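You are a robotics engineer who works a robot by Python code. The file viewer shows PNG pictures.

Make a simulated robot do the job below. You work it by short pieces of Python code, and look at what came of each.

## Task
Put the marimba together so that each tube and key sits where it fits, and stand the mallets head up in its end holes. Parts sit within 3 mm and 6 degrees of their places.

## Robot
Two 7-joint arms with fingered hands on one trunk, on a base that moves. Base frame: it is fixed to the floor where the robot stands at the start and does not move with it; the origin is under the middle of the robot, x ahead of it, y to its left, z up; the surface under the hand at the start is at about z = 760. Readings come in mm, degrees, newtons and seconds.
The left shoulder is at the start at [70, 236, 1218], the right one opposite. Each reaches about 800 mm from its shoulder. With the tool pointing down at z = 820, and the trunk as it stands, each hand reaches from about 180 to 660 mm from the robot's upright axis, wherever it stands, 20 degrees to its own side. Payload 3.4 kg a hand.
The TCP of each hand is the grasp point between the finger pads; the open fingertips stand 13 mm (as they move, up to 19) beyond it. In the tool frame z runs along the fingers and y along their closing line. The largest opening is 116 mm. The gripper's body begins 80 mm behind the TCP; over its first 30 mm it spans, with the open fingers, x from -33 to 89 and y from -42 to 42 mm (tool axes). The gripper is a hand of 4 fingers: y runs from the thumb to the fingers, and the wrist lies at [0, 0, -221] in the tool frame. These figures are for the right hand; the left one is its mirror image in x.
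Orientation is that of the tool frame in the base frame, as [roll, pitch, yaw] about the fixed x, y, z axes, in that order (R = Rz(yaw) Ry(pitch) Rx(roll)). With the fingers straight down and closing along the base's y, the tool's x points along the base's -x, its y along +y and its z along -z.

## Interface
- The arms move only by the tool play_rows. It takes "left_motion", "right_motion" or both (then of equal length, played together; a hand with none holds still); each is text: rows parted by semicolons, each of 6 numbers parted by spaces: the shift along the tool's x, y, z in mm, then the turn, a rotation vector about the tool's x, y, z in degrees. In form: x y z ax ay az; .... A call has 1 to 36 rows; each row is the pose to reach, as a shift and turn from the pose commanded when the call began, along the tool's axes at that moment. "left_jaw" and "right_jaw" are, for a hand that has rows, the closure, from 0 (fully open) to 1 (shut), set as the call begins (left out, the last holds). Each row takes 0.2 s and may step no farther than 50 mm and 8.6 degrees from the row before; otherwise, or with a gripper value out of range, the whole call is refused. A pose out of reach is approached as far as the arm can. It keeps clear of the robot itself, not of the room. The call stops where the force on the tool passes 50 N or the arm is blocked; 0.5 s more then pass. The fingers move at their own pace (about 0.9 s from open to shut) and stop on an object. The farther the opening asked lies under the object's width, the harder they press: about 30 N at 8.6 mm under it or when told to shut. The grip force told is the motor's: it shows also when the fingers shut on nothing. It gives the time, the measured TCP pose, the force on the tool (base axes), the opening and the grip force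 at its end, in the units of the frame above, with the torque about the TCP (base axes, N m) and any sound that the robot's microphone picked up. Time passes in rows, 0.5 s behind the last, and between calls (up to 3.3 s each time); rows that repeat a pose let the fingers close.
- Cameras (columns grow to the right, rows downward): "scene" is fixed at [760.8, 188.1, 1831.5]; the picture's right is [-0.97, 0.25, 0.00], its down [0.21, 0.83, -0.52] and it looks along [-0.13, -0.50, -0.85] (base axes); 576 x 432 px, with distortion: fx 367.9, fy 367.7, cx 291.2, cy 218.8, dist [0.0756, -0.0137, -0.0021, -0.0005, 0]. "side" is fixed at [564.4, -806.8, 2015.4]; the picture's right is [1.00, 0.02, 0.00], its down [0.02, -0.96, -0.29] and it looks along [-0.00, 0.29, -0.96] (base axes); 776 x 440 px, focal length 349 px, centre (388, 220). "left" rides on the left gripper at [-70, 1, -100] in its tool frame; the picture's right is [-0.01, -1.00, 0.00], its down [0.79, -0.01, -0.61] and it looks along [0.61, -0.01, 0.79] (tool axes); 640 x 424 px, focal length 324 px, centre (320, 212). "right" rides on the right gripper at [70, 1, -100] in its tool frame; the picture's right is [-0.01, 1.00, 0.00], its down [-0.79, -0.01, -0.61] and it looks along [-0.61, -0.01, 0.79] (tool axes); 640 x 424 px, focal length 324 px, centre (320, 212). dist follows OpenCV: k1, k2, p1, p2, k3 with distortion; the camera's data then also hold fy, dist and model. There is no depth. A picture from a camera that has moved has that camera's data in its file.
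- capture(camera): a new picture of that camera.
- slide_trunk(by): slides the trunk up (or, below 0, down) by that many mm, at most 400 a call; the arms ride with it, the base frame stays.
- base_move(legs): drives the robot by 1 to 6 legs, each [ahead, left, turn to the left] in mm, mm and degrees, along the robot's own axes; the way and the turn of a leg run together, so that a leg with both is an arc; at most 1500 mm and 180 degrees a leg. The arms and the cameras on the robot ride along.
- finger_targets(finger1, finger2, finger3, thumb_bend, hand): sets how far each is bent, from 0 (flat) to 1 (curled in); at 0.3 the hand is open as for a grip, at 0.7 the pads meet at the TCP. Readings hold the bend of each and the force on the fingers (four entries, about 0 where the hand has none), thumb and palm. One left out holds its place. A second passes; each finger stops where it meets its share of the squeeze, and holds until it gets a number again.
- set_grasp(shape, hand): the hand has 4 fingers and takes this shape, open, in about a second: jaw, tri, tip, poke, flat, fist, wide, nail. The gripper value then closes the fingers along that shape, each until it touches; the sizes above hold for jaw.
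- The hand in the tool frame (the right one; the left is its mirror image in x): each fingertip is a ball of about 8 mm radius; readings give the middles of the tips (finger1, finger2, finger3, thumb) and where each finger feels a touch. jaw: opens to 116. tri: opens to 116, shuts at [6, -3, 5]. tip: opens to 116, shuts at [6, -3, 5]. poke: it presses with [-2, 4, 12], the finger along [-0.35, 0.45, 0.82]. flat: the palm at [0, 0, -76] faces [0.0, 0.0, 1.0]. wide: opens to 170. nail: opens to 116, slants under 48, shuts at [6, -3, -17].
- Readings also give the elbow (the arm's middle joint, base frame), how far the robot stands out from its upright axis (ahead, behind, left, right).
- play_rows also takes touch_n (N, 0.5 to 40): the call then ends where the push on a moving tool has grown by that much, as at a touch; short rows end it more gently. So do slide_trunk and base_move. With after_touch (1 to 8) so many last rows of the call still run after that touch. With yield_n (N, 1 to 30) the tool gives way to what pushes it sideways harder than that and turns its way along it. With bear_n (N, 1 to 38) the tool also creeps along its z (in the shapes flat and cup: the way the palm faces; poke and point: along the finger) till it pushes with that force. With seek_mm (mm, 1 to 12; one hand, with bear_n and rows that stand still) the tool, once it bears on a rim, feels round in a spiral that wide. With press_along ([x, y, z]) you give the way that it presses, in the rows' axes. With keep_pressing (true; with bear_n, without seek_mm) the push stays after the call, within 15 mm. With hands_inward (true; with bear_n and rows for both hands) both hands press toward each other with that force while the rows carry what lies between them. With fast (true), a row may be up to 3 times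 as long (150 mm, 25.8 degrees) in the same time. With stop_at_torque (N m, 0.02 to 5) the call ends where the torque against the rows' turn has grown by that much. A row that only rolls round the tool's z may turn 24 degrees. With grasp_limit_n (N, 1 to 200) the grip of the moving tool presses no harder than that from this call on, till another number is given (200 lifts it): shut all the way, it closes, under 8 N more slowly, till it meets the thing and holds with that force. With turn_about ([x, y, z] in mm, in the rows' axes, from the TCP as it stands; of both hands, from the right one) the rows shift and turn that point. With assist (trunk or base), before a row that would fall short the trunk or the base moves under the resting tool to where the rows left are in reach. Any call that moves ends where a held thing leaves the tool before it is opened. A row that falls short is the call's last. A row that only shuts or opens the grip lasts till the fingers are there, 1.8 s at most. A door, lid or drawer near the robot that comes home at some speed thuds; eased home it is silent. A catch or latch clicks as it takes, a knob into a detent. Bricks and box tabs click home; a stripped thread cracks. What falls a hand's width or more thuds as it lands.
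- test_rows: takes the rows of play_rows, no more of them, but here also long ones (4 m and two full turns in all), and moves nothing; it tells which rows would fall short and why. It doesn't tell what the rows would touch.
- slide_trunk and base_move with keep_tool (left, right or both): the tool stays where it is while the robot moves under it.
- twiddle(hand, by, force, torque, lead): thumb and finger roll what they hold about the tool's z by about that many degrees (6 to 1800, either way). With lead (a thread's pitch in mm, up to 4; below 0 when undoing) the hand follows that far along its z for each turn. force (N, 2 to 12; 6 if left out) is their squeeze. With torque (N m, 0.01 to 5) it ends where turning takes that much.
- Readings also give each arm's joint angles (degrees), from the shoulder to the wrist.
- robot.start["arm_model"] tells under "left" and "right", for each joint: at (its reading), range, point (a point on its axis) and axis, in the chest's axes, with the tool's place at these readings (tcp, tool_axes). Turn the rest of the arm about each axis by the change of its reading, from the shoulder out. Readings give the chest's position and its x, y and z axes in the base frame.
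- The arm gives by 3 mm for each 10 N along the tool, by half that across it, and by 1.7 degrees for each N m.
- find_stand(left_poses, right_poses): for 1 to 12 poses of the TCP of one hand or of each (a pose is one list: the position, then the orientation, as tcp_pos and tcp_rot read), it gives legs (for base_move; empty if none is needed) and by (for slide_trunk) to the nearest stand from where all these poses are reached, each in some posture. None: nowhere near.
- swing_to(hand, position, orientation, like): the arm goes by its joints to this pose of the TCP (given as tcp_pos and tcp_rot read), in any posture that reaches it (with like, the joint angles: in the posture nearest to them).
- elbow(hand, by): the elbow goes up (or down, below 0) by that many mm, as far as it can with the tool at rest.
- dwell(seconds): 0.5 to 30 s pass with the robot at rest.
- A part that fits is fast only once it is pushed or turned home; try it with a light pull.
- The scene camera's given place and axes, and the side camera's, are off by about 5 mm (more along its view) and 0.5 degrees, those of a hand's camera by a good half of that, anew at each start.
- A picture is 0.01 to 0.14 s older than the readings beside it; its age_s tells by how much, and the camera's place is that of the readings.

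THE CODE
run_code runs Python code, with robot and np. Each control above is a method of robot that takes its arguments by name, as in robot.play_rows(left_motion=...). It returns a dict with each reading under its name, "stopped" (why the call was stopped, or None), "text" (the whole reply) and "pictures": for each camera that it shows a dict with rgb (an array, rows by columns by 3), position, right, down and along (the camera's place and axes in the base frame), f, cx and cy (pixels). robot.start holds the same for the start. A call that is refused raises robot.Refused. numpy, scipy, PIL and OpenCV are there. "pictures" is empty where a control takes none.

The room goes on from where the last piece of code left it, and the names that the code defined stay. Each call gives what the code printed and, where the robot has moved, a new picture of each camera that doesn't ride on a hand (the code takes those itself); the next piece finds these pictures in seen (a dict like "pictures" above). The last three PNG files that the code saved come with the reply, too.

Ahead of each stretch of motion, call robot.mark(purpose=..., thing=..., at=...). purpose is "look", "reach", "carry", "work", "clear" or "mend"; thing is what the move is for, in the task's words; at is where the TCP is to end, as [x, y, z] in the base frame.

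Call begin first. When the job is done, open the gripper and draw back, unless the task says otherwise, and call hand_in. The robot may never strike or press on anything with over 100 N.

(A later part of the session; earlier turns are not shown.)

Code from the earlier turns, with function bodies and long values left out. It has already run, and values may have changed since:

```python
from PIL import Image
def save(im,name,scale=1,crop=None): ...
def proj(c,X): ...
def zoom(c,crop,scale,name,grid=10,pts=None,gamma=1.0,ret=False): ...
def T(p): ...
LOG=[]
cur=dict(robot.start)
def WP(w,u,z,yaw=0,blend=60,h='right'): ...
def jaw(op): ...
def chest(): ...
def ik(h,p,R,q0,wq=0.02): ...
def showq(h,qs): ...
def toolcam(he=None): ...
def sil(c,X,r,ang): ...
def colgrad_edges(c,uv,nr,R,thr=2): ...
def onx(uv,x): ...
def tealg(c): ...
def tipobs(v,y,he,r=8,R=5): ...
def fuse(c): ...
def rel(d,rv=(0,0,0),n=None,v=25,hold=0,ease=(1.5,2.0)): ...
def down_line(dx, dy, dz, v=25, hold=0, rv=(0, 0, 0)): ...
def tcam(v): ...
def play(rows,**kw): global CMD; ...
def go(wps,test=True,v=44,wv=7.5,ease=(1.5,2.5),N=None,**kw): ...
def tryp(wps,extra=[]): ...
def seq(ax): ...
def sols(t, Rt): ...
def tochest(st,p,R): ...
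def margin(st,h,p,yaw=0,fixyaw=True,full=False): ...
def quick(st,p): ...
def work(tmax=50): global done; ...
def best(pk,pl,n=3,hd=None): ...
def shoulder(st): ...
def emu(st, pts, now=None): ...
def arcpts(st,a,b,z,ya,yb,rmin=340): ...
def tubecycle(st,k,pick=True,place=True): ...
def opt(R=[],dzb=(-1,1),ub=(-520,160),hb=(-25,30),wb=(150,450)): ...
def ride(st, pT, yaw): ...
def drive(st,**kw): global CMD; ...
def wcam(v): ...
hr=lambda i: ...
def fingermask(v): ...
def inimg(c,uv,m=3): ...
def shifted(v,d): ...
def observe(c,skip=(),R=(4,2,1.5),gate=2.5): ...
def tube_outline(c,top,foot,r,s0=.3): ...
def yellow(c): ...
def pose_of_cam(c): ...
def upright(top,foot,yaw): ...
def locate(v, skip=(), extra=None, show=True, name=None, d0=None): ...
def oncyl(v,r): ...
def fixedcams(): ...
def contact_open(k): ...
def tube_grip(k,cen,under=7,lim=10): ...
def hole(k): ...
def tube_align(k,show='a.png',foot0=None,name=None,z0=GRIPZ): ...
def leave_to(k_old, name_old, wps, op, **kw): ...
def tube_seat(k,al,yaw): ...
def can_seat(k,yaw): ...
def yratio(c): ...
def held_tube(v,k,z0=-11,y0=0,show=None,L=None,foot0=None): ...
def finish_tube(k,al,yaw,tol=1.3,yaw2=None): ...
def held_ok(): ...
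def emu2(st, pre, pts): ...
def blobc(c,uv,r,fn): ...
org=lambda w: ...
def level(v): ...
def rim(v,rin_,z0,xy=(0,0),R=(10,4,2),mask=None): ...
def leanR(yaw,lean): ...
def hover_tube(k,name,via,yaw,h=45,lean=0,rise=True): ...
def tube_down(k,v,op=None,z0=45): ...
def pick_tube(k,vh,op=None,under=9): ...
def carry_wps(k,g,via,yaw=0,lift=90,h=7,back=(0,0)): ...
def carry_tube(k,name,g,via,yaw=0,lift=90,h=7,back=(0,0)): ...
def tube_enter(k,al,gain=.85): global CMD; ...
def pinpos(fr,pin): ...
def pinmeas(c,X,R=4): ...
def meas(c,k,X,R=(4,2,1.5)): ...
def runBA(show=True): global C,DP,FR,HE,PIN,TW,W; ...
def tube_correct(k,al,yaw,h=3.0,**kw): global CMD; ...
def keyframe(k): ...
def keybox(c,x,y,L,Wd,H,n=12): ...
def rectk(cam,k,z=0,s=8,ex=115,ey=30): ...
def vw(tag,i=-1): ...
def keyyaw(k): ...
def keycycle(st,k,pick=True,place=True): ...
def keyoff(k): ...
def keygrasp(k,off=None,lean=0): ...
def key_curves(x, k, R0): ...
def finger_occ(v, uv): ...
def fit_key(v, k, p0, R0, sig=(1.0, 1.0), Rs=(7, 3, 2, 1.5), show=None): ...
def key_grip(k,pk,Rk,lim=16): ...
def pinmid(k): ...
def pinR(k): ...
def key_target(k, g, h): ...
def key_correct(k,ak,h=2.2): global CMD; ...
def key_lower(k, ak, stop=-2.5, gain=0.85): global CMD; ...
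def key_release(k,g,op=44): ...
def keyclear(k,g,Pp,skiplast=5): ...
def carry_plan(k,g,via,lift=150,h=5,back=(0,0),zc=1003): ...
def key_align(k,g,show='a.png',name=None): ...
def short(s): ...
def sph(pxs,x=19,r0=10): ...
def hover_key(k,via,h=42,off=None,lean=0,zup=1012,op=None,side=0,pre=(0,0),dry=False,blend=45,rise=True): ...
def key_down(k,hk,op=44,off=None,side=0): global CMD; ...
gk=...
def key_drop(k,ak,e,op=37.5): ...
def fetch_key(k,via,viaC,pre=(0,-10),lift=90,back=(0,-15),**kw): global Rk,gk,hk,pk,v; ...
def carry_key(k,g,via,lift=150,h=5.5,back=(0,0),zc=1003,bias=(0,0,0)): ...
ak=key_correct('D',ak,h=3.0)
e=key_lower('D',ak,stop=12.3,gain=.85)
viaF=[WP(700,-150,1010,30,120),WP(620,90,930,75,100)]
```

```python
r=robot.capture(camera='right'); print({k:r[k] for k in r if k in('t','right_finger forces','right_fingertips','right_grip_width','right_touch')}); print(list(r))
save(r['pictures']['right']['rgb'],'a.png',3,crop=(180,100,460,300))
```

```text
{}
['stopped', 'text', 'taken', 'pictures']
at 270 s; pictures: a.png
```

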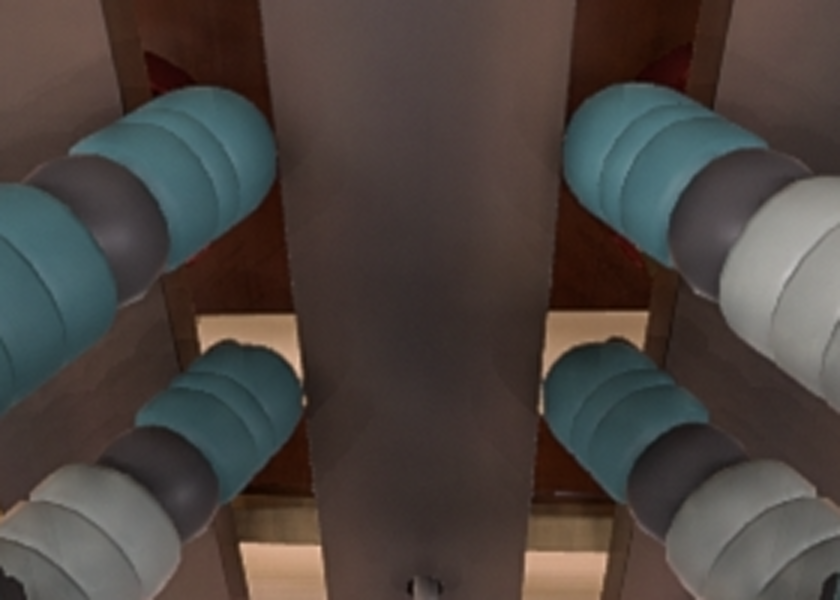

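```python
viaFc=[WP(640,30,950,60,90),WP(700,-170,1006,22,110)]
fetch_key('F',viaF,viaFc,pre=(8,-10),lift=95,back=(10,-12),zup=1015,blend=38)
```

```text
(21, 'every row is in reach')
t 275.1 stop: None | tcp(T) [532.39 203.11 812.3 ] yaw 92.42 tilt [-0.1 -0.1] | F [-0.51  0.24  0.2 ] open 37.0 grip 0.0 | q [  54    2  -96   99 -126   89  103] 
   read - commanded [ 0.72 -0.35 -1.6 ] [-0.1   0.1  -0.26]
   located [533.14 202.94 812.19] vs readings [0.3  0.32 0.28] [ 0.01 -0.   -0.  ] ['KF2'] rms 0.03
   key F mid [-0.4   1.32 39.88] turn [ 0.08 -0.03 -0.09] r 3.23 w 33.85 good [24, 21, 87, 9]
   map [-0.67  1.38 40.29] elbow [ 593.99  -95.94 1054.3 ]
t 277.9 stop: stopped in row 10 (right hand): the force on the tool changed by as much as was asked; the commanded pose now lies on the row's line, as far along as the tool got | tcp(T) [532.4  204.28 773.4 ] yaw 92.62 tilt [-0.1 -0. ] | F [-0.59  0.75  1.1 ] open 43.1 grip 0.1 | q [  51    2  -98   93 -129   84  102] 
   (wanted [531.75 203.19 772.32] )
    ["stopped in row 10 (right hand): the force on the tool changed by as much as was asked; the commanded pose now lies on the row's line, as far along as the tool got"]
   key F mid [0.79 0.59 1.51] turn [ 0.13 -0.04 -0.08] r 3.22 w 33.80 good [24, 23, 88, 9]
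    [0.6, 0.0, 0.9, 0.0, 0.0, 0.0]
t 278.7 stop: None | tcp(T) [532.59 204.03 773.  ] yaw 92.52 tilt [-0.1 -0. ] | F [ 0.52  0.61 -0.1 ] open 32.0 grip 15.8 | q [  51    2  -99   93 -129   84  102] 
   read - commanded [ 0.2  -0.25 -0.4 ] [-0.   0.  -0.1]
    [14.0, 13.5, 13.7, 0.0, 14.3, 0.0] [[18.5, 21.9, 4.3], [-19.1, 21.9, 4.5], [-18.8, -21.9, 3.7], [19.0, -22.1, 3.8]] [[18.8, 17.8, 3.5], [-19.2, 17.3, 4.2], [-19.4, -17.8, 3.6], [18.9, -16.4, 3.8]]
   key F mid [ 0.67 -0.08  0.88] turn [0.23 0.09 0.27] r 3.23 w 33.74 good [23, 24, 52, 9]
[[ 533.  203.  782.   93.  457.  329. 9999.  771.]
 [ 536.  200.  808.   93.  454.  325. 9999.  797.]
 [ 545.  187.  848.   93.  445.  312. 9999.  837.]
 [ 558.  166.  876.   89.  434.  291. 9999.  865.]
 [ 574.  139.  895.   82.  408.  262. 9999.  884.]
 [ 595.  105.  912.   75.  378.  228. 9999.  901.]
 [ 615.   70.  929.   68.  349.  195. 9999.  918.]
 [ 632.   34.  944.   61.  323.  161. 9999.  933.]
 [ 648.   -2.  958.   54.  300.  129. 9999.  946.]
 [ 661.  -40.  969.   47.  280.   97. 9999.  958.]
 [ 672.  -79.  980.   39.  263.   64. 9999.  969.]
 [ 682. -119.  990.   32.  249.   33. 9999.  979.]
 [ 689. -162.  997.   25.  239.   20. 9999.  986.]
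 [ 691. -205. 1002.   20.  235.   24. 9999.  991.]
 [ 691. -248. 1005.   17.  235.   27. 9999.  994.]
 [ 687. -291. 1005.   14.  238.   27. 9999.  994.]
 [ 682. -334. 1004.   11.  243.   27. 9999.  994.]
 [ 678. -377. 1004.    8.  248.   26. 9999.  993.]
 [ 673. -420. 1004.    5.  253.   26. 9999.  993.]
 [ 669. -458. 1003.    3.  257.   25. 9999.  992.]
 [ 666. -483. 1000.    0.  261.   23. 9999.  990.]
 [ 666. -492.  988.    0.  262.   10. 9999.  977.]
 [ 665. -492.  982.    0.  262.    4. 9999.  971.]]
at 279 s; pictures: scene, side, a.png, b.png
```

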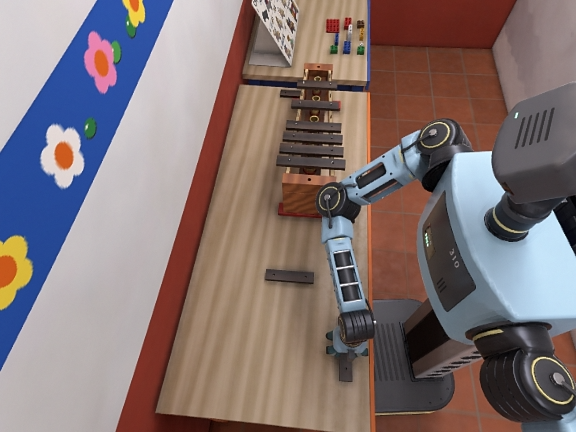

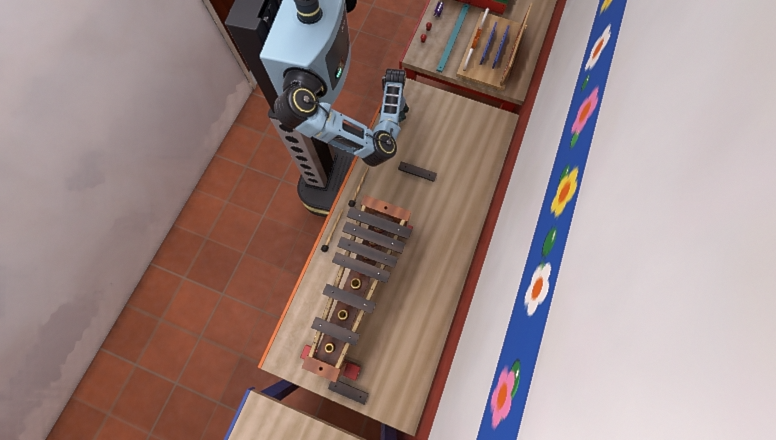

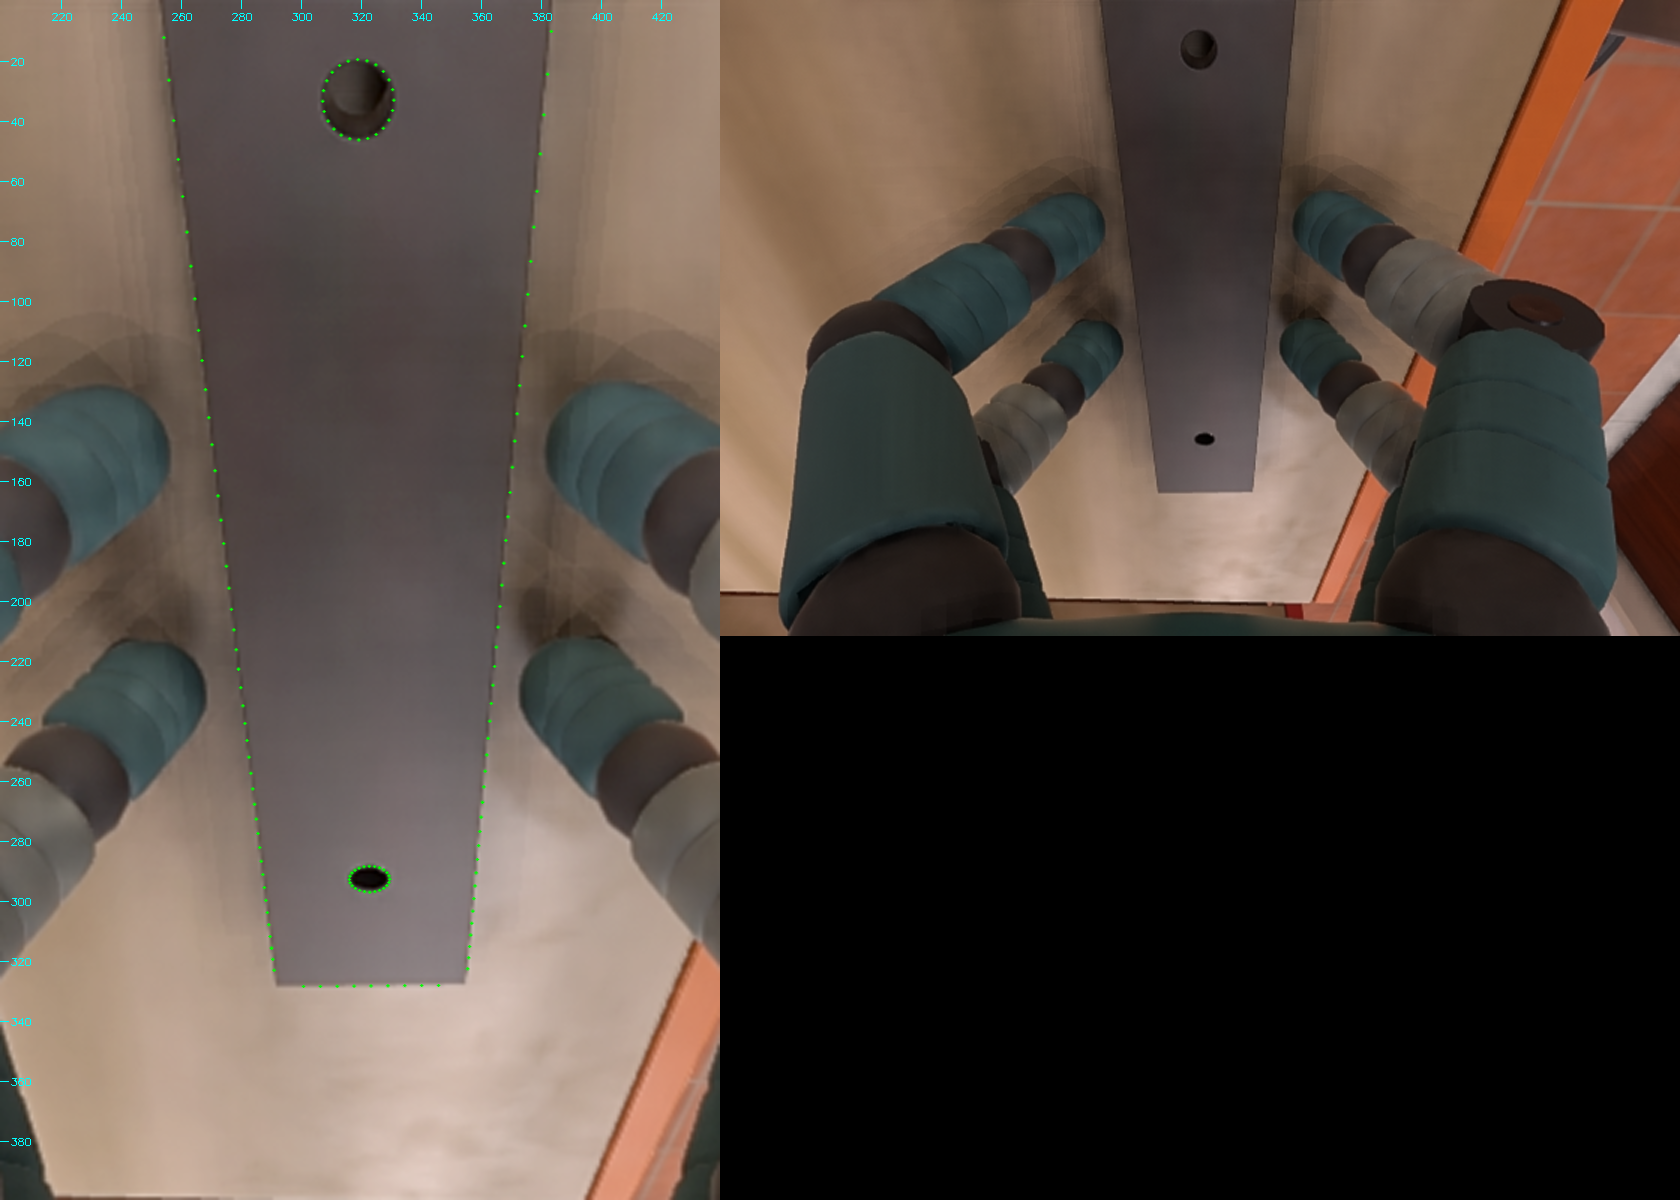

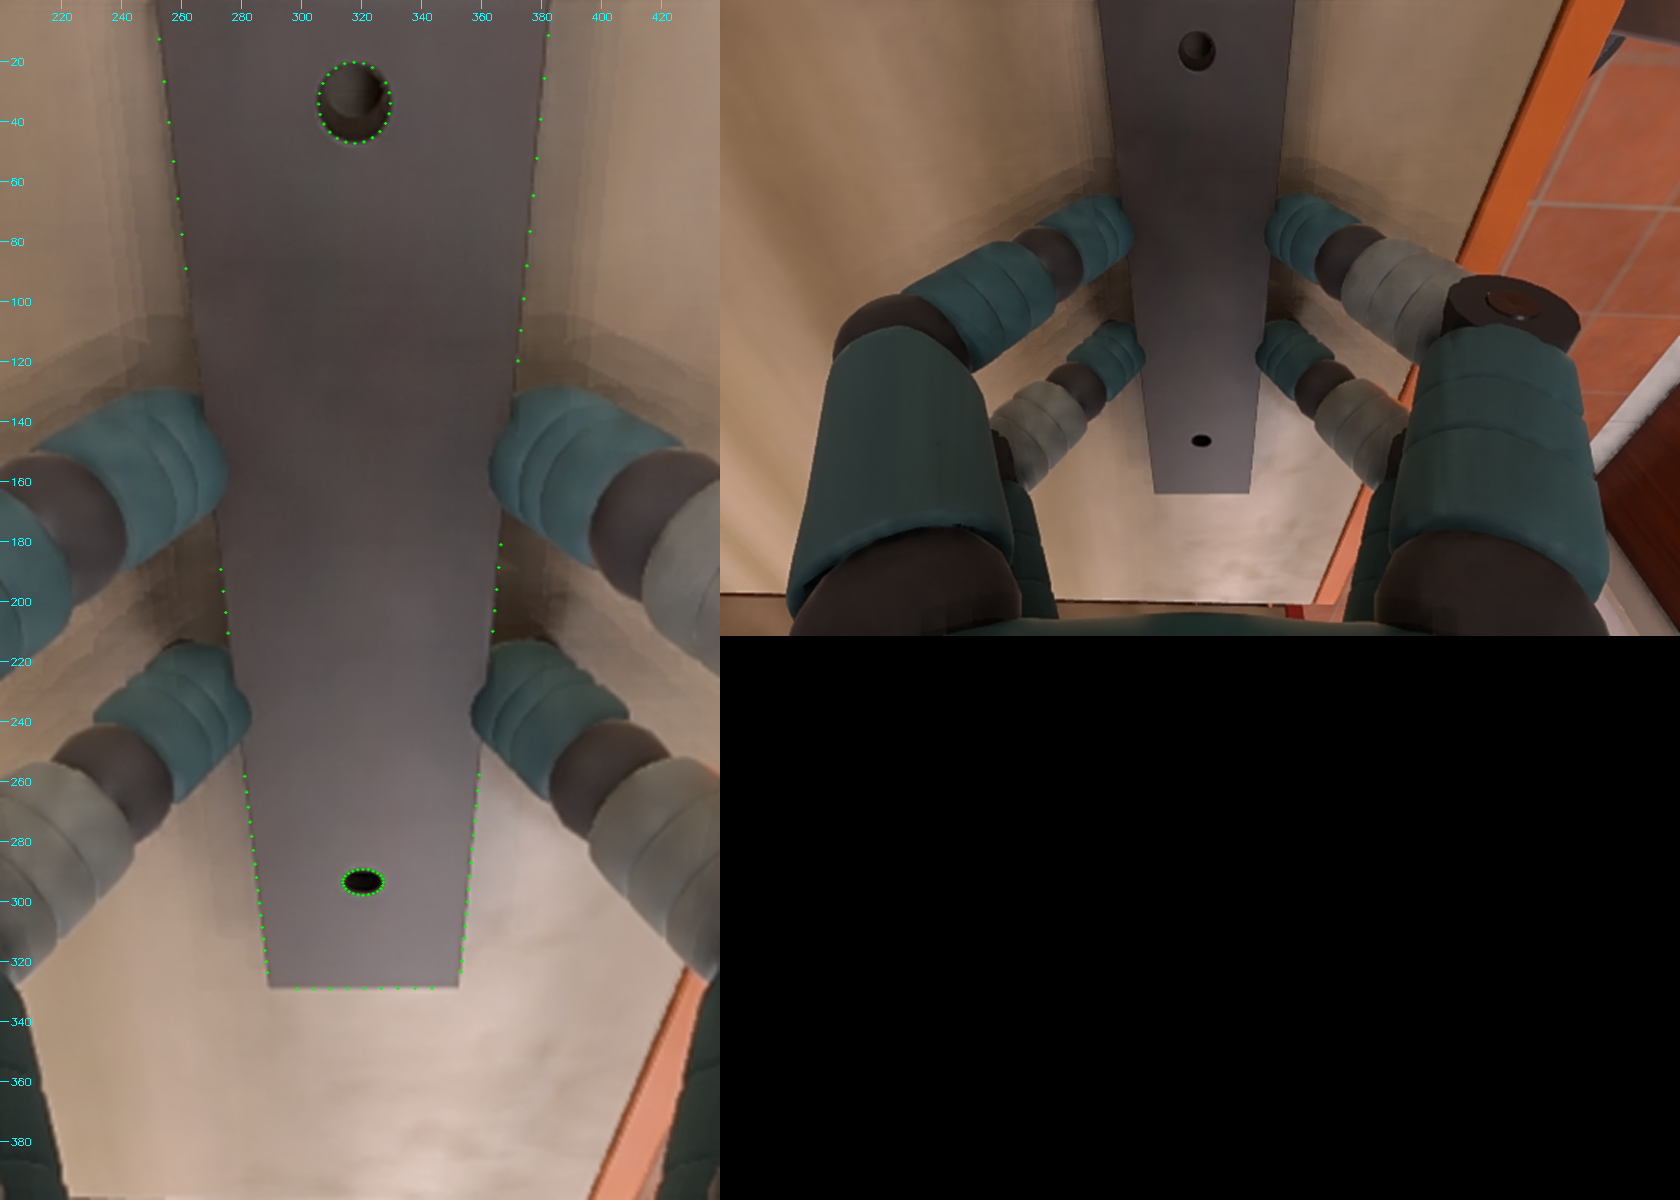

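```python
ak=carry_key('F',gk,viaFc,lift=95,back=(10,-12),h=4.5)
```

```text
(24, 'every row is in reach')
t 284.7 stop: None | tcp(T) [ 664.67 -491.8   980.8 ] yaw 0.42 tilt [0.3 0.2] | F [ 0.15  0.16 -0.8 ] open 32.0 grip 15.9 | q [ 54 107 -68  89 -79  78  80] 
   read - commanded [-0.82  0.06 -0.85] [-0.03 -0.21  0.14]
   key F mid [0.72 0.03 0.22] turn [0.28 0.93 0.43] r 3.24 w 33.26 good [24, 7, 64, 8]
   holes moved by px [ 0.93  0.81 -0.1  -0.33]
   located [ 664.59 -493.29  981.31] vs readings [-0.21  0.07  0.39] [ 0.05  0.08 -0.01] ['PF2', 'PN4', 'PN6', 'PN7', 'PF8'] rms 0.20
   hole - pin tip: near [-0.94 -1.52  4.49] far [-0.94 -1.29  4.2 ] fingers [14.1, 13.5, 13.3, 0.0, 14.3, 0.0]
at 285 s; pictures: scene, side, a.png
```

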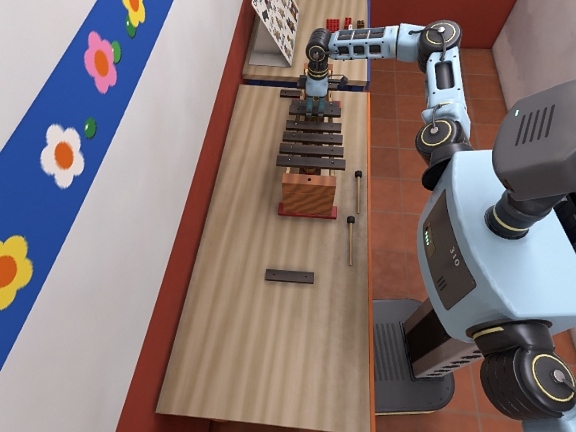

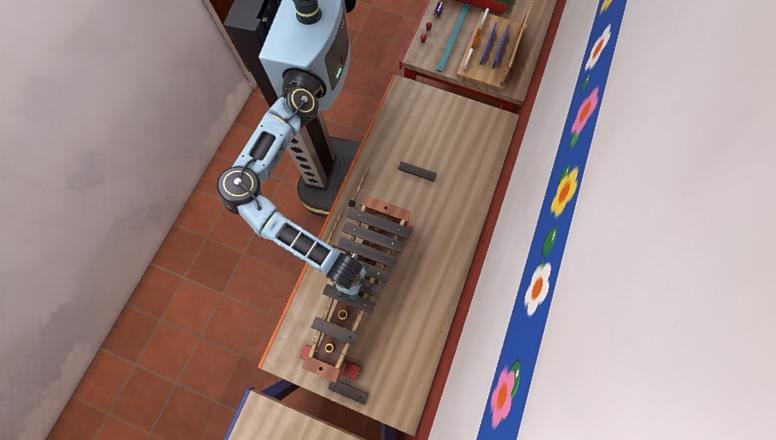

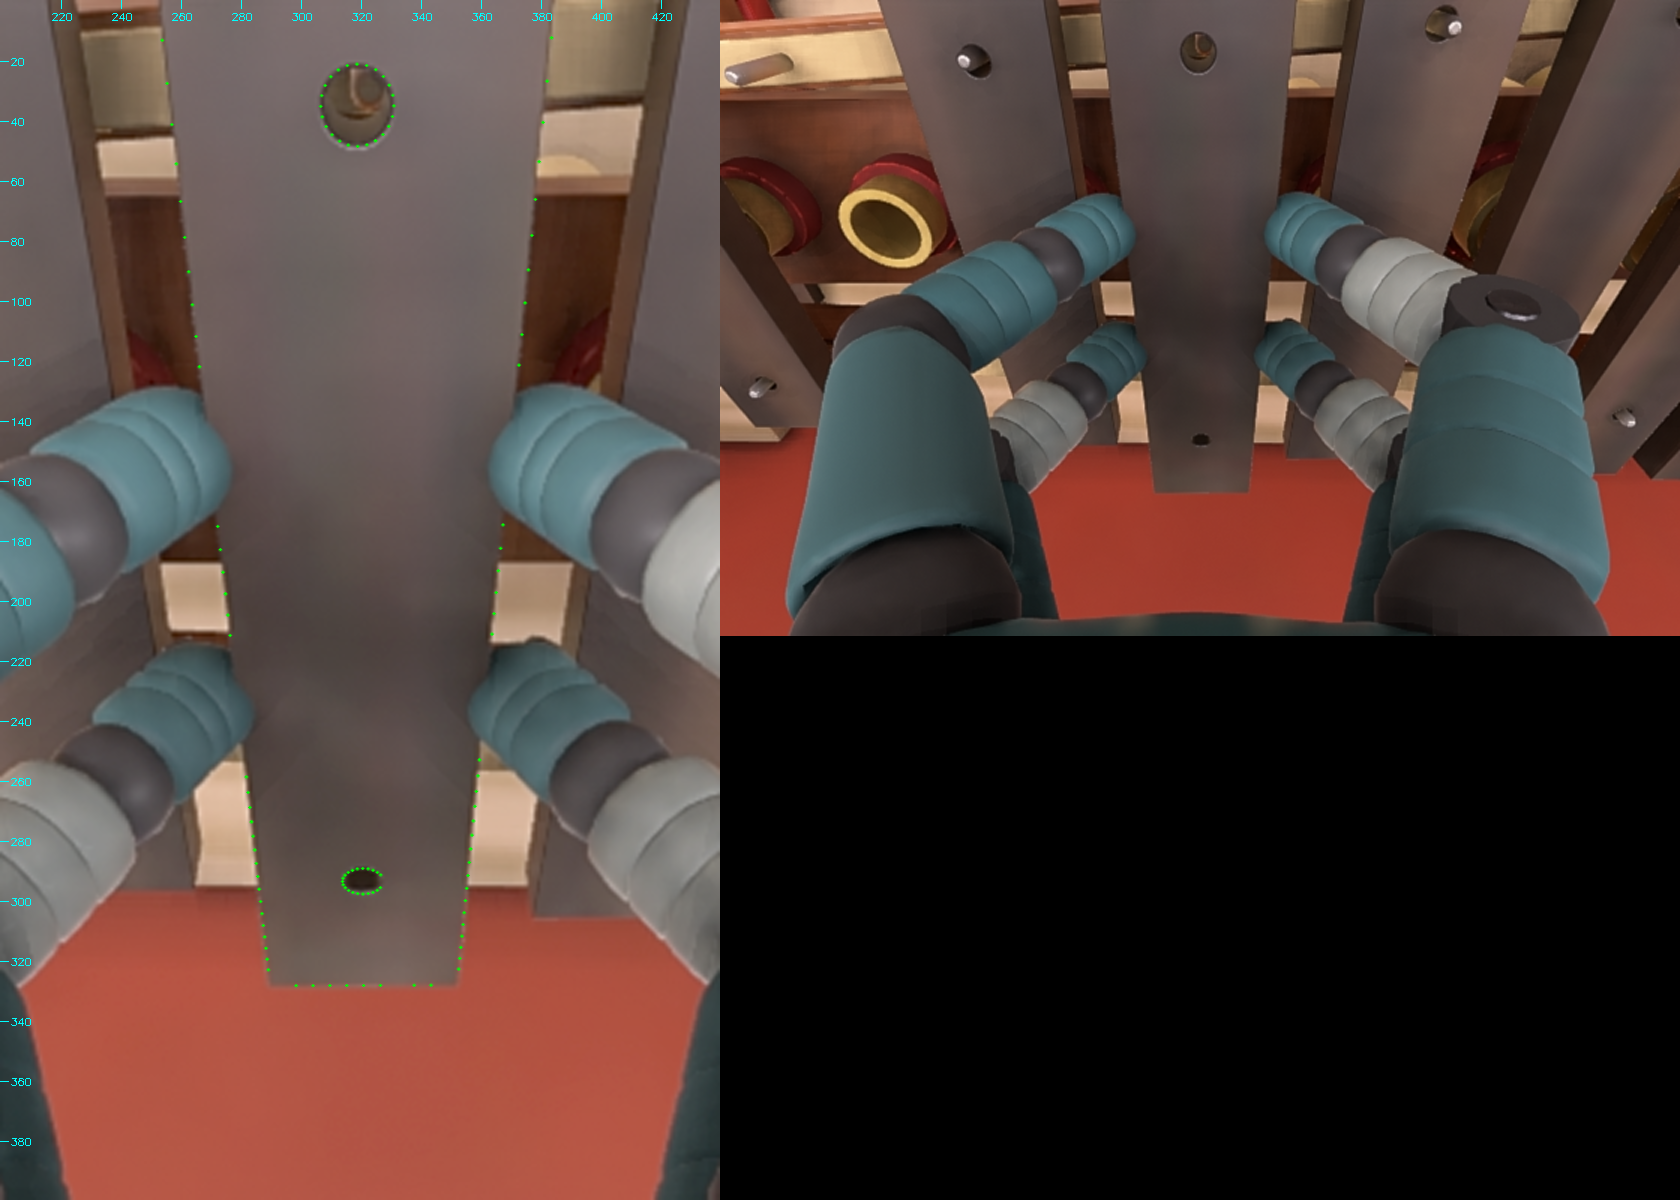

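```python
e=key_lower('F',ak,stop=12.5,gain=.8); print(cur['right_finger forces'])
```

```text
t 286.0 stop: None | tcp(T) [ 664.95 -491.39  970.8 ] yaw 0.42 tilt [0.3 0.2] | F [ 0.58 -0.43  0.  ] open 31.9 grip 16.4 | q [ 54 107 -69  89 -79  76  80] 
   read - commanded [-0.37  0.79  0.34] [-0.04  0.01  0.07]
   key F mid [ 0.72 -0.04  0.28] turn [0.18 0.66 0.29] r 3.24 w 33.28 good [24, 7, 58, 9]
   located [ 664.91 -491.49  970.94] vs readings [-0.38 -0.12 -0.  ] [-0.01  0.01  0.04] ['PF2', 'PN4', 'PN6'] rms 0.02
   hole - pin tip [-0.71  0.24 -5.21] [-0.71  0.6  -6.04] moment [-0.01, -0.02, 0.01]
[13.4, 13.4, 13.9, 0.0, 13.0, 0.1]
at 286 s; pictures: scene, side, a.png
```

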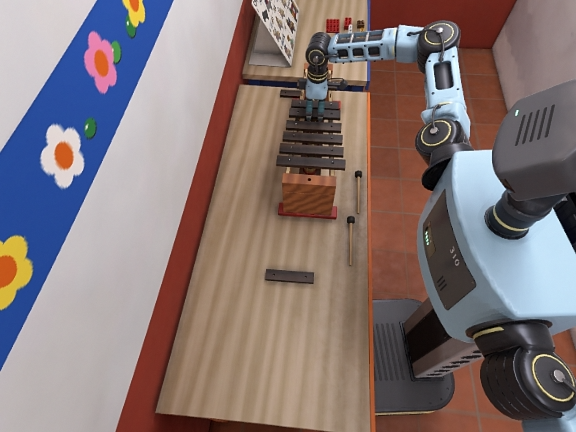

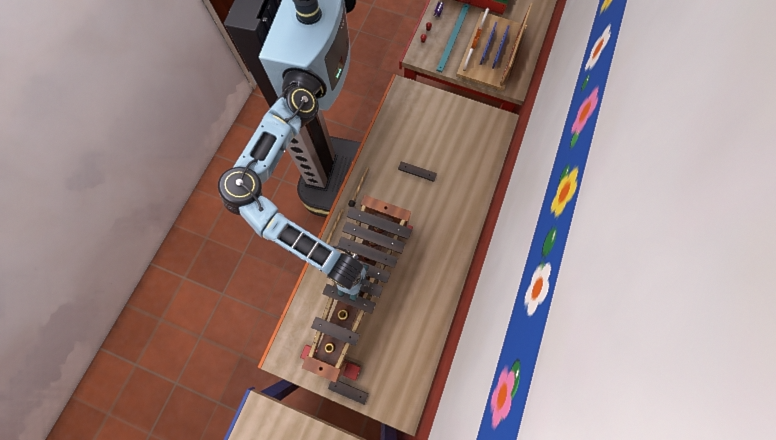

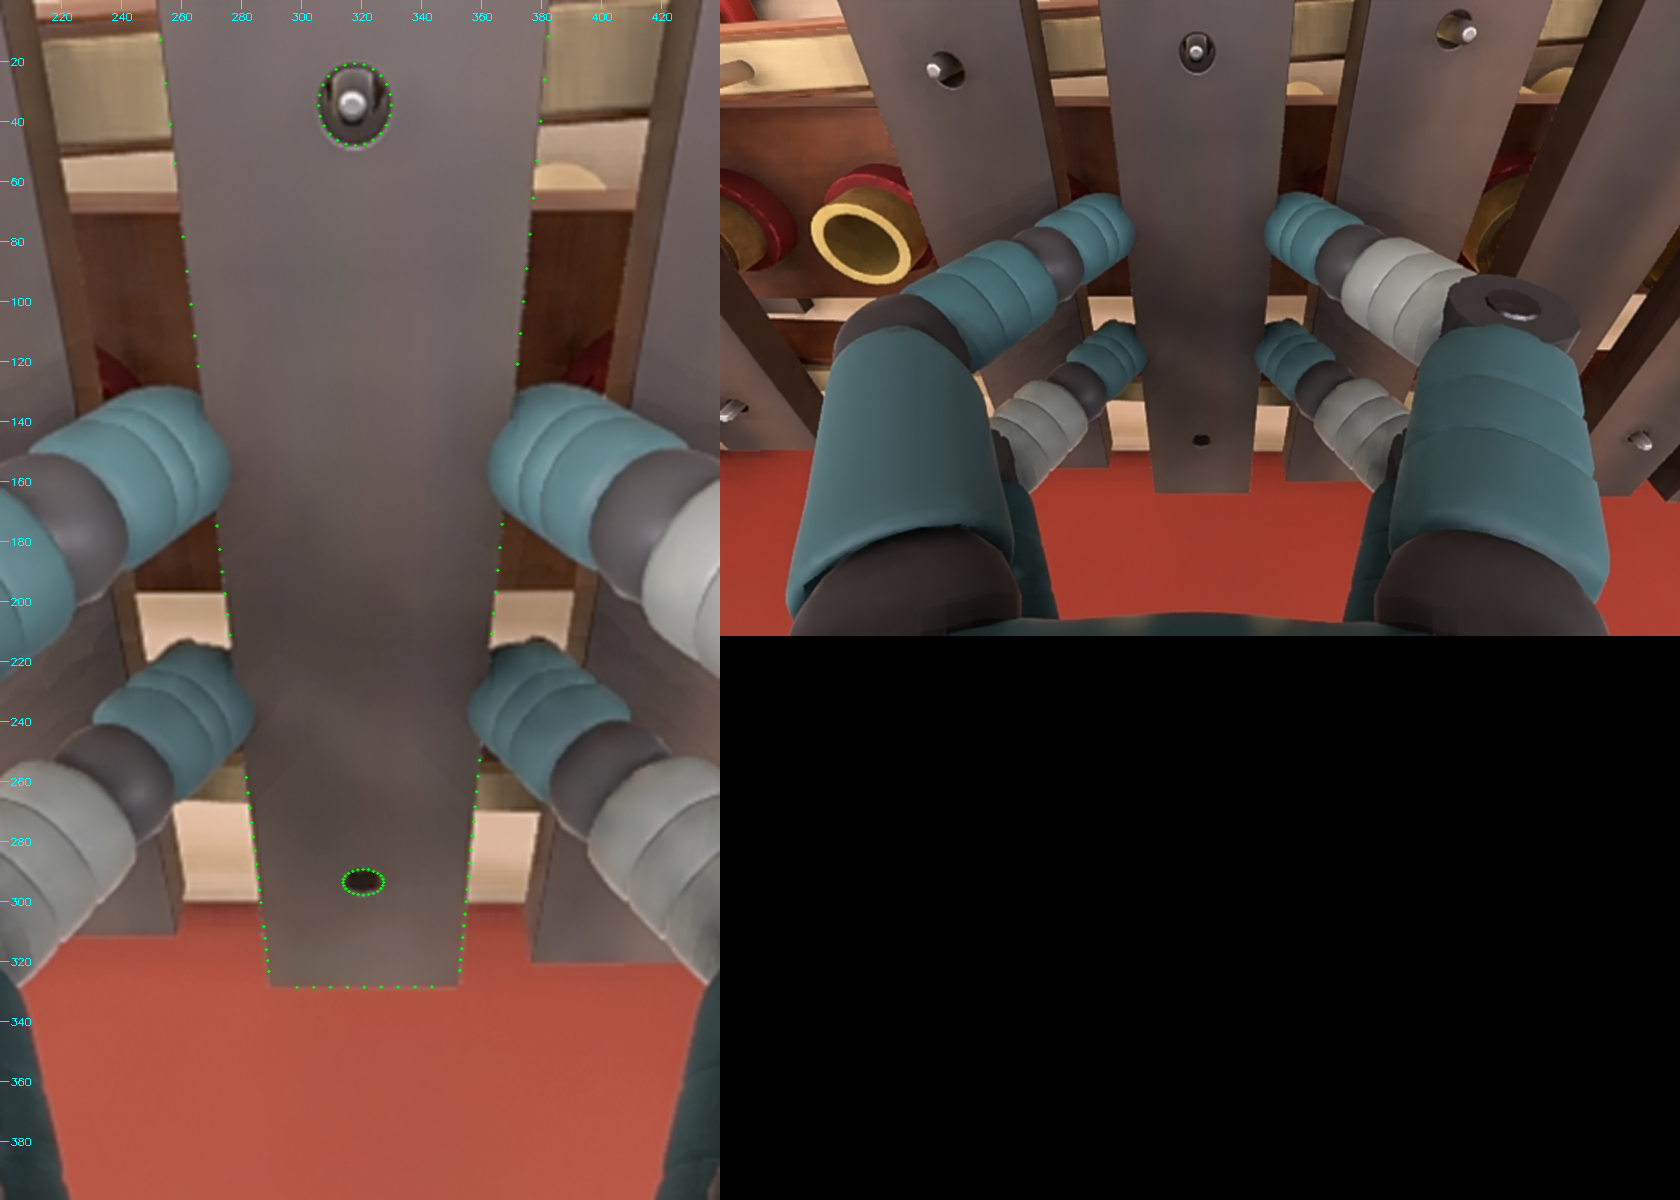

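```python
v,c_=key_drop('F',ak,e,op=37)
viaC=[WP(700,-140,1010,0,90)]
hover_key('C',viaC,pre=(0,-8),zup=1015,blend=38,dry=True)
```

```text
t 287.1 stop: None | tcp(T) [ 664.85 -491.42  971.1 ] yaw 0.42 tilt [0.3 0.2] | F [0.02 0.54 0.1 ] open 37.1 grip 0.0 | q [ 54 107 -69  89 -79  76  80] 
   read - commanded [-0.06  0.07  0.16] [-0.02 -0.07 -0.07]
   key F mid [ 0.45 -0.06  9.68] turn [0.07 0.32 0.24] r 3.32 w 33.79 good [24, 10, 77, 5]
   located [ 664.71 -491.48  971.12] vs readings [-0.45 -0.1  -0.13] [ 0.02 -0.02  0.01] ['PF2', 'PN4', 'PN6'] rms 0.04
   released: hole - pin tip [ -0.53   0.27 -14.79] [ -0.53   0.66 -14.9 ] [0.0, 0.2, 0.0, 0.0, 0.0, 0.0]
[[18.8, 25.2, 3.9], [-18.9, 25.5, 4.4], [-18.5, -26.2, 3.9], [19.2, -25.9, 3.9]]
    (18, 'every row is in reach')
[[ 665. -491.  985.    0.]
 [ 668. -464. 1014.    0.]
 [ 672. -421. 1014.    0.]
 [ 676. -378. 1013.    0.]
 [ 680. -335. 1013.    0.]
 [ 685. -293. 1012.    0.]
 [ 689. -250. 1012.    0.]
 [ 693. -207. 1010.    0.]
 [ 697. -165. 1002.    0.]
 [ 700. -125.  986.    0.]
 [ 701.  -89.  963.    0.]
 [ 702.  -57.  934.    0.]
 [ 703.  -26.  905.    0.]
 [ 704.   -4.  868.    0.]
 [ 704.    4.  838.    0.]
 [ 704.    6.  820.    0.]
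 [ 704.    7.  814.    0.]]
at 287 s; pictures: scene, side, a.png
```

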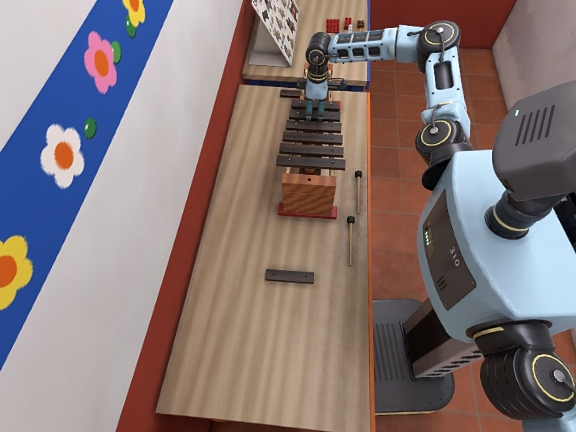

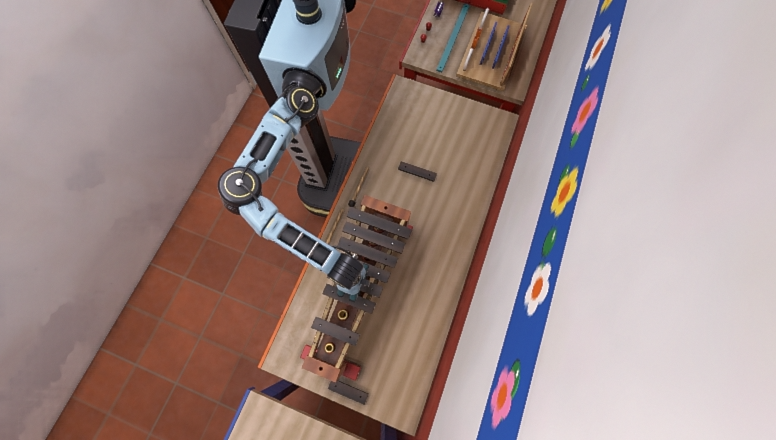

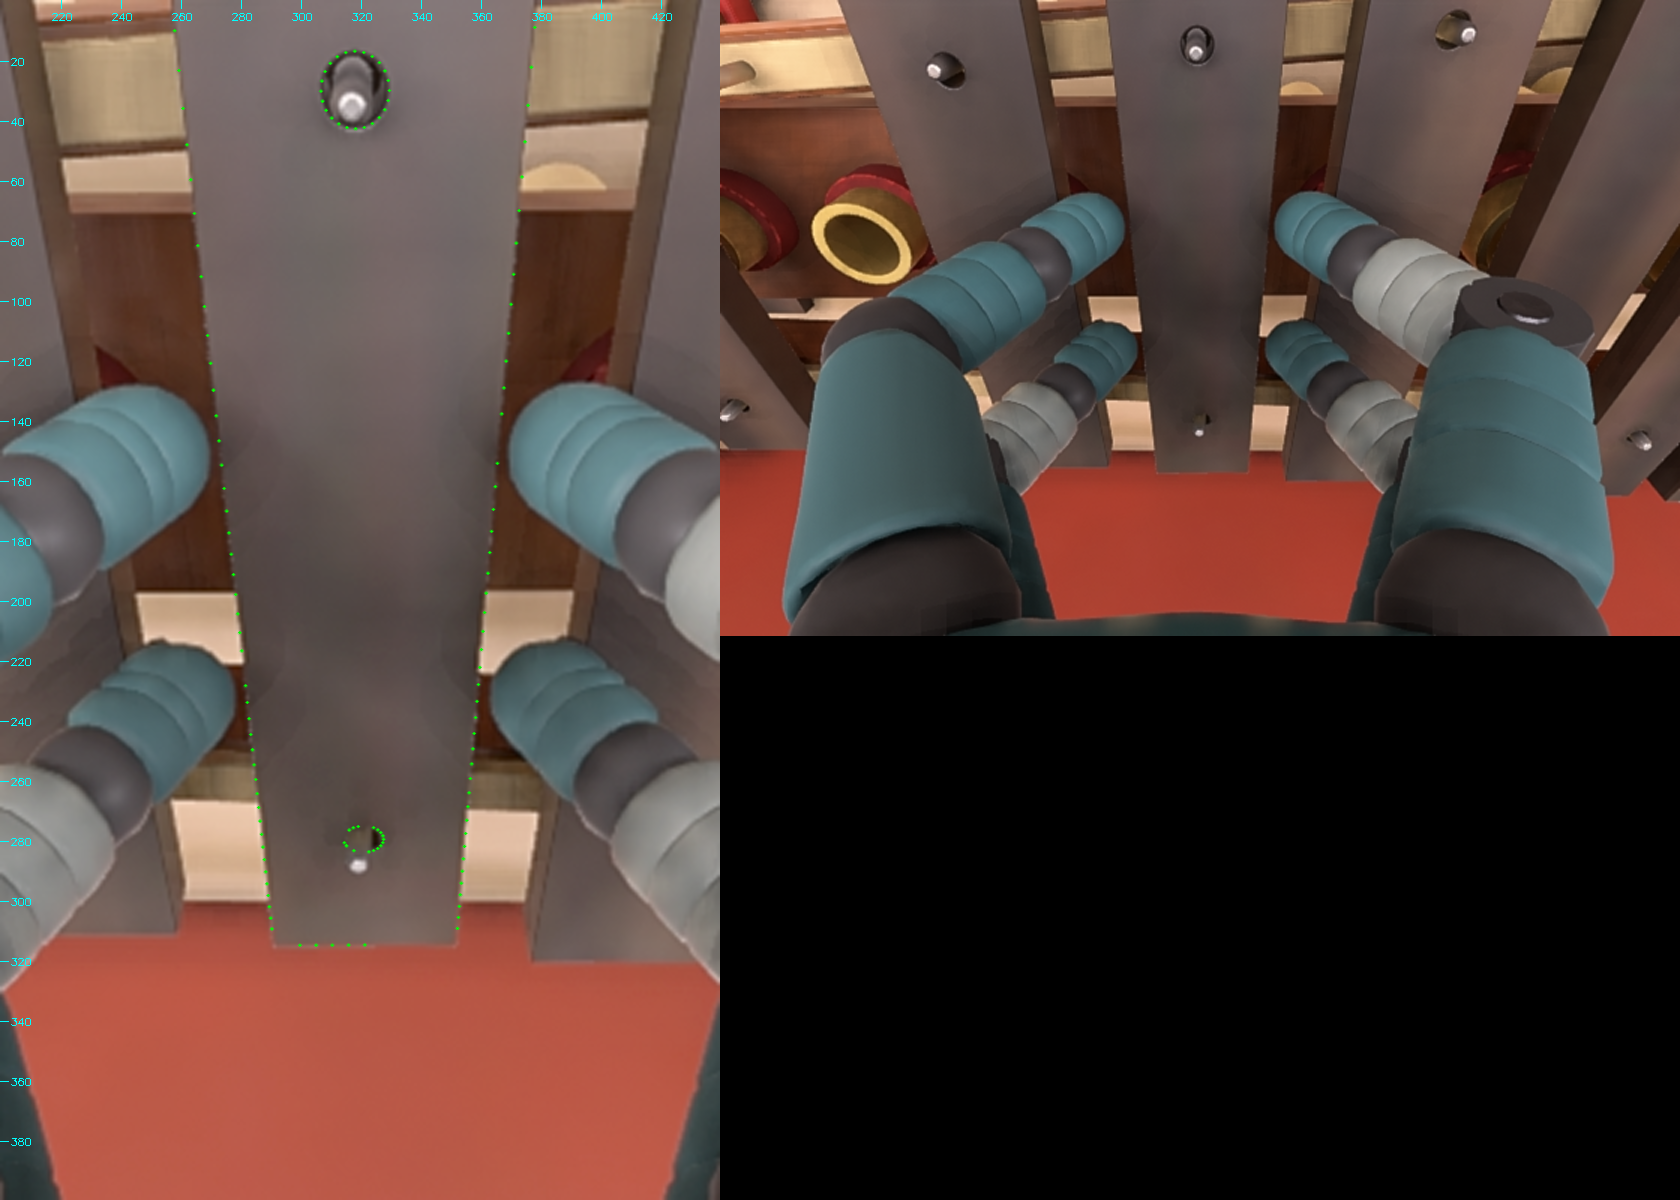

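```python
gk=None; hk=hover_key('C',viaC,pre=(0,-8),zup=1015,blend=38)
el=T(cur['right_elbow'])
if hk and min(hk['good'][:2])>6 and (el[2]>1085 or el[1]>-140):
    v,pk,Rk=key_down('C',hk)
    if abs(pk[1])<2.6 and -.5<pk[2]<3.5:
        gk=key_grip('C',pk,Rk); viaCc=[WP(700,-150,1006,0,90)]; carry_plan('C',gk,viaCc,lift=140,back=(0,-12))
```

```text
(18, 'every row is in reach')
t 291.8 stop: None | tcp(T) [708.06   6.97 815.  ] yaw -0.28 tilt [0.4 0.1] | F [0.98 0.24 0.4 ] open 37.1 grip 0.0 | q [  49   39  -75  103 -123   86  159] 
   read - commanded [3.99 0.36 1.08] [ 0.1  -0.4  -0.65]
   located [707.9    6.46 814.77] vs readings [ 0.35 -0.03  0.29] [-0.   -0.01 -0.  ] ['KC1'] rms 0.03
   key C mid [ 4.17  0.18 42.01] turn [ 0.1   0.84 -0.43] r 3.17 w 33.57 good [24, 14, 89, 9]
   map [ 4.07  0.05 42.83] elbow [ 577.06 -267.19 1072.8 ]
at 292 s; pictures: scene, side, a.png
```

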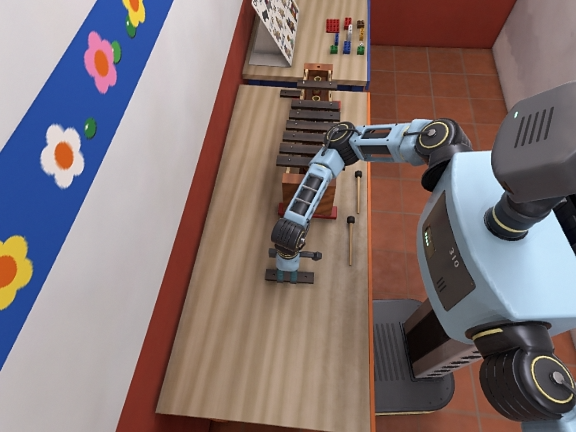

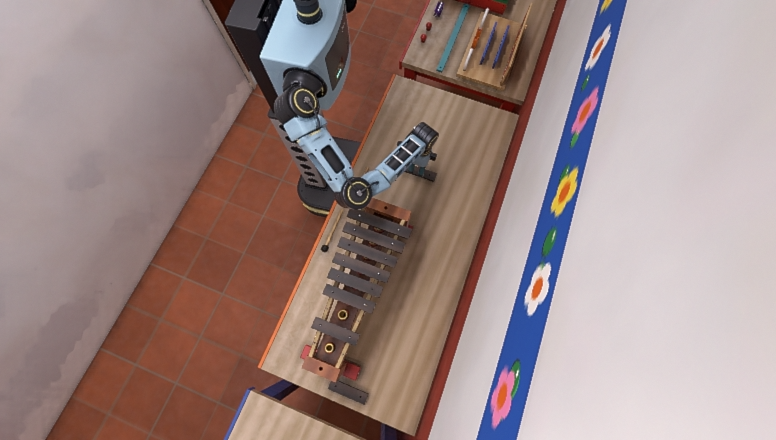

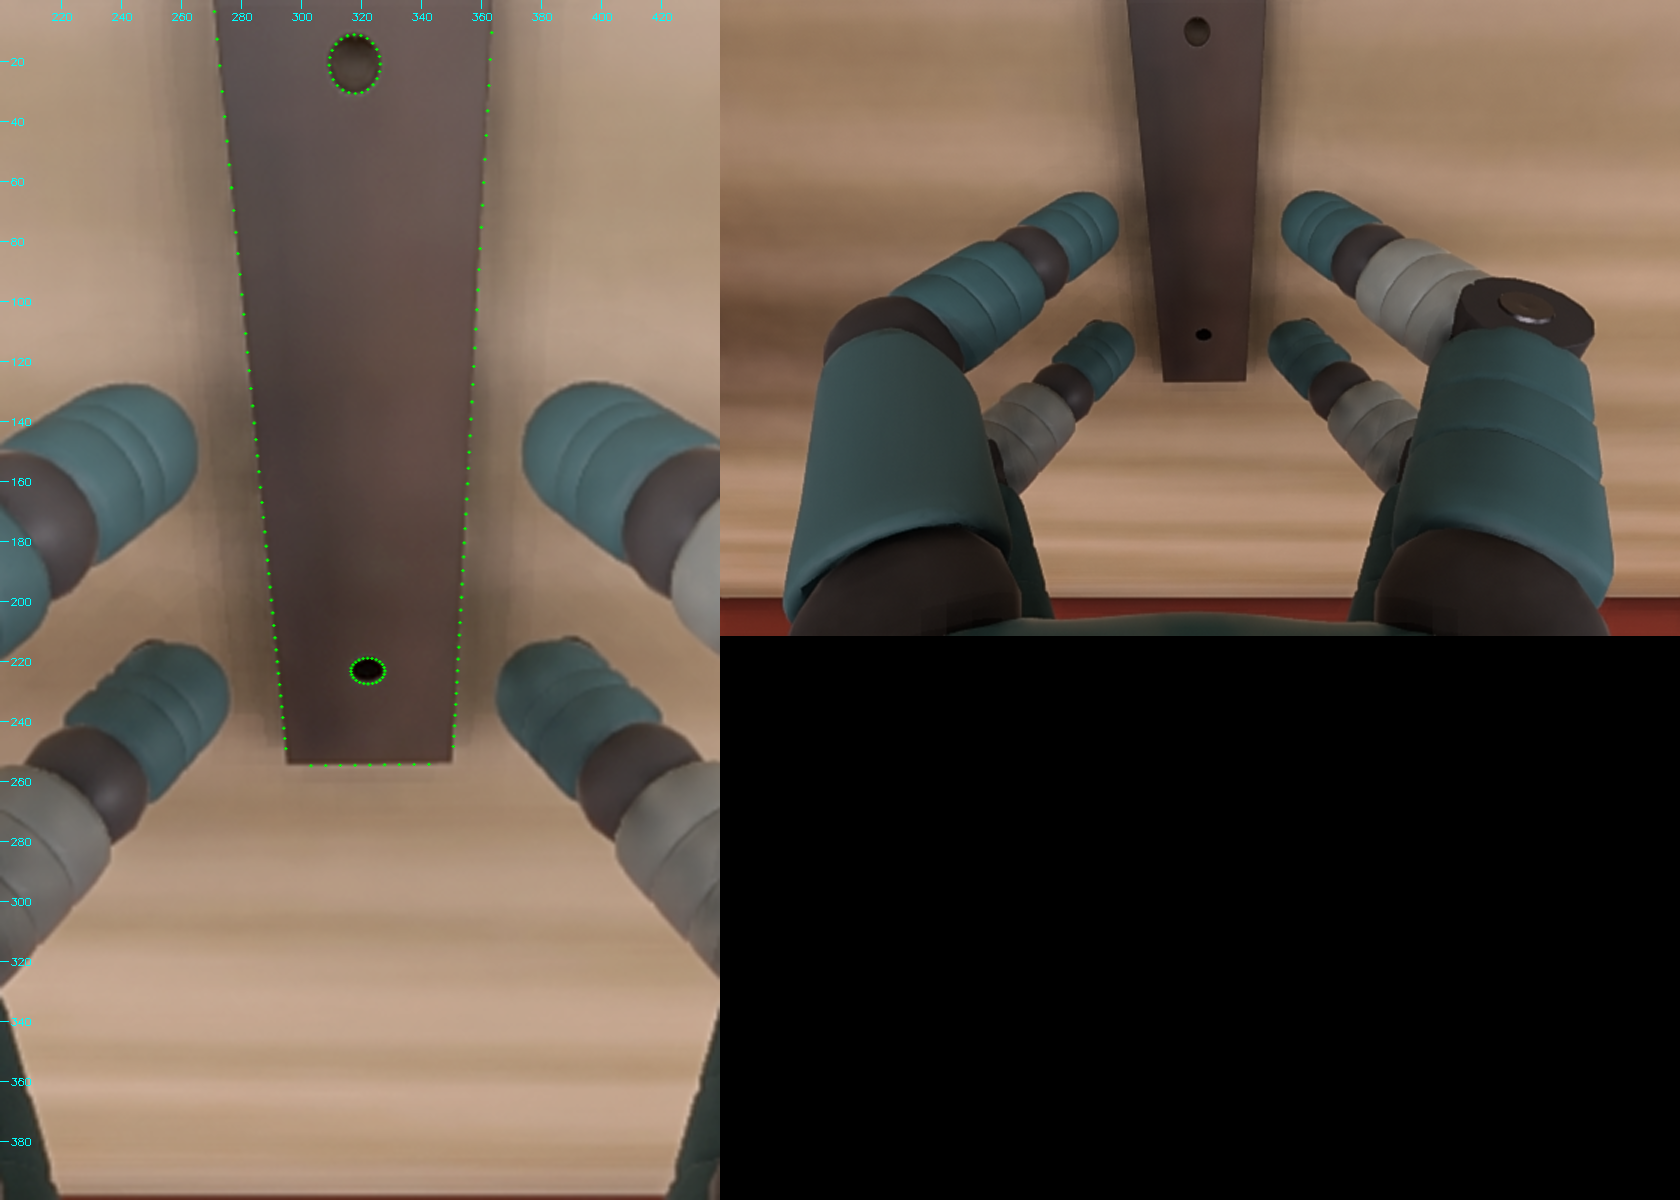

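```python
F=fixedcams()
a=zoom(F['scene'],(300,100,400,190),7,None,grid=10,gamma=.7,ret=True,pts=proj(F['scene'],np.array(cur['right_elbow'])))
b=zoom(F['side'],(310,150,410,240),7,None,grid=10,gamma=.7,ret=True,pts=proj(F['side'],np.array(cur['right_elbow'])))
Image.fromarray(np.hstack([a,b])).save('a.png')
print([(l['t'],T(l['right_elbow']).round(0),T(l['right_tcp_pos'])[2].round(0)) for l in LOG[-45:] if T(l['right_tcp_pos'])[2]<830])
```

```text
[(187.4, array([ 723., -371., 1137.]), np.float64(814.0)), (190.5, array([ 726., -362., 1120.]), np.float64(774.0)), (191.3, array([ 726., -362., 1120.]), np.float64(773.0)), (225.4, array([ 516., -372., 1157.]), np.float64(816.0)), (228.4, array([ 521., -362., 1139.]), np.float64(772.0)), (229.5, array([ 521., -361., 1137.]), np.float64(772.0)), (240.8, array([ 585.,  -43., 1068.]), np.float64(813.0)), (244.0, array([ 572.,  -39., 1058.]), np.float64(774.0)), (244.9, array([ 572.,  -39., 1058.]), np.float64(774.0)), (257.9, array([ 606., -114., 1066.]), np.float64(815.0)), (260.9, array([ 593., -110., 1055.]), np.float64(774.0)), (261.9, array([ 593., -110., 1055.]), np.float64(773.0)), (275.1, array([ 594.,  -96., 1054.]), np.float64(812.0)), (277.9, array([ 584.,  -91., 1044.]), np.float64(773.0)), (278.7, array([ 584.,  -91., 1044.]), np.float64(773.0)), (291.8, array([ 577., -267., 1073.]), np.float64(815.0))]
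at 292 s; pictures: a.png
```

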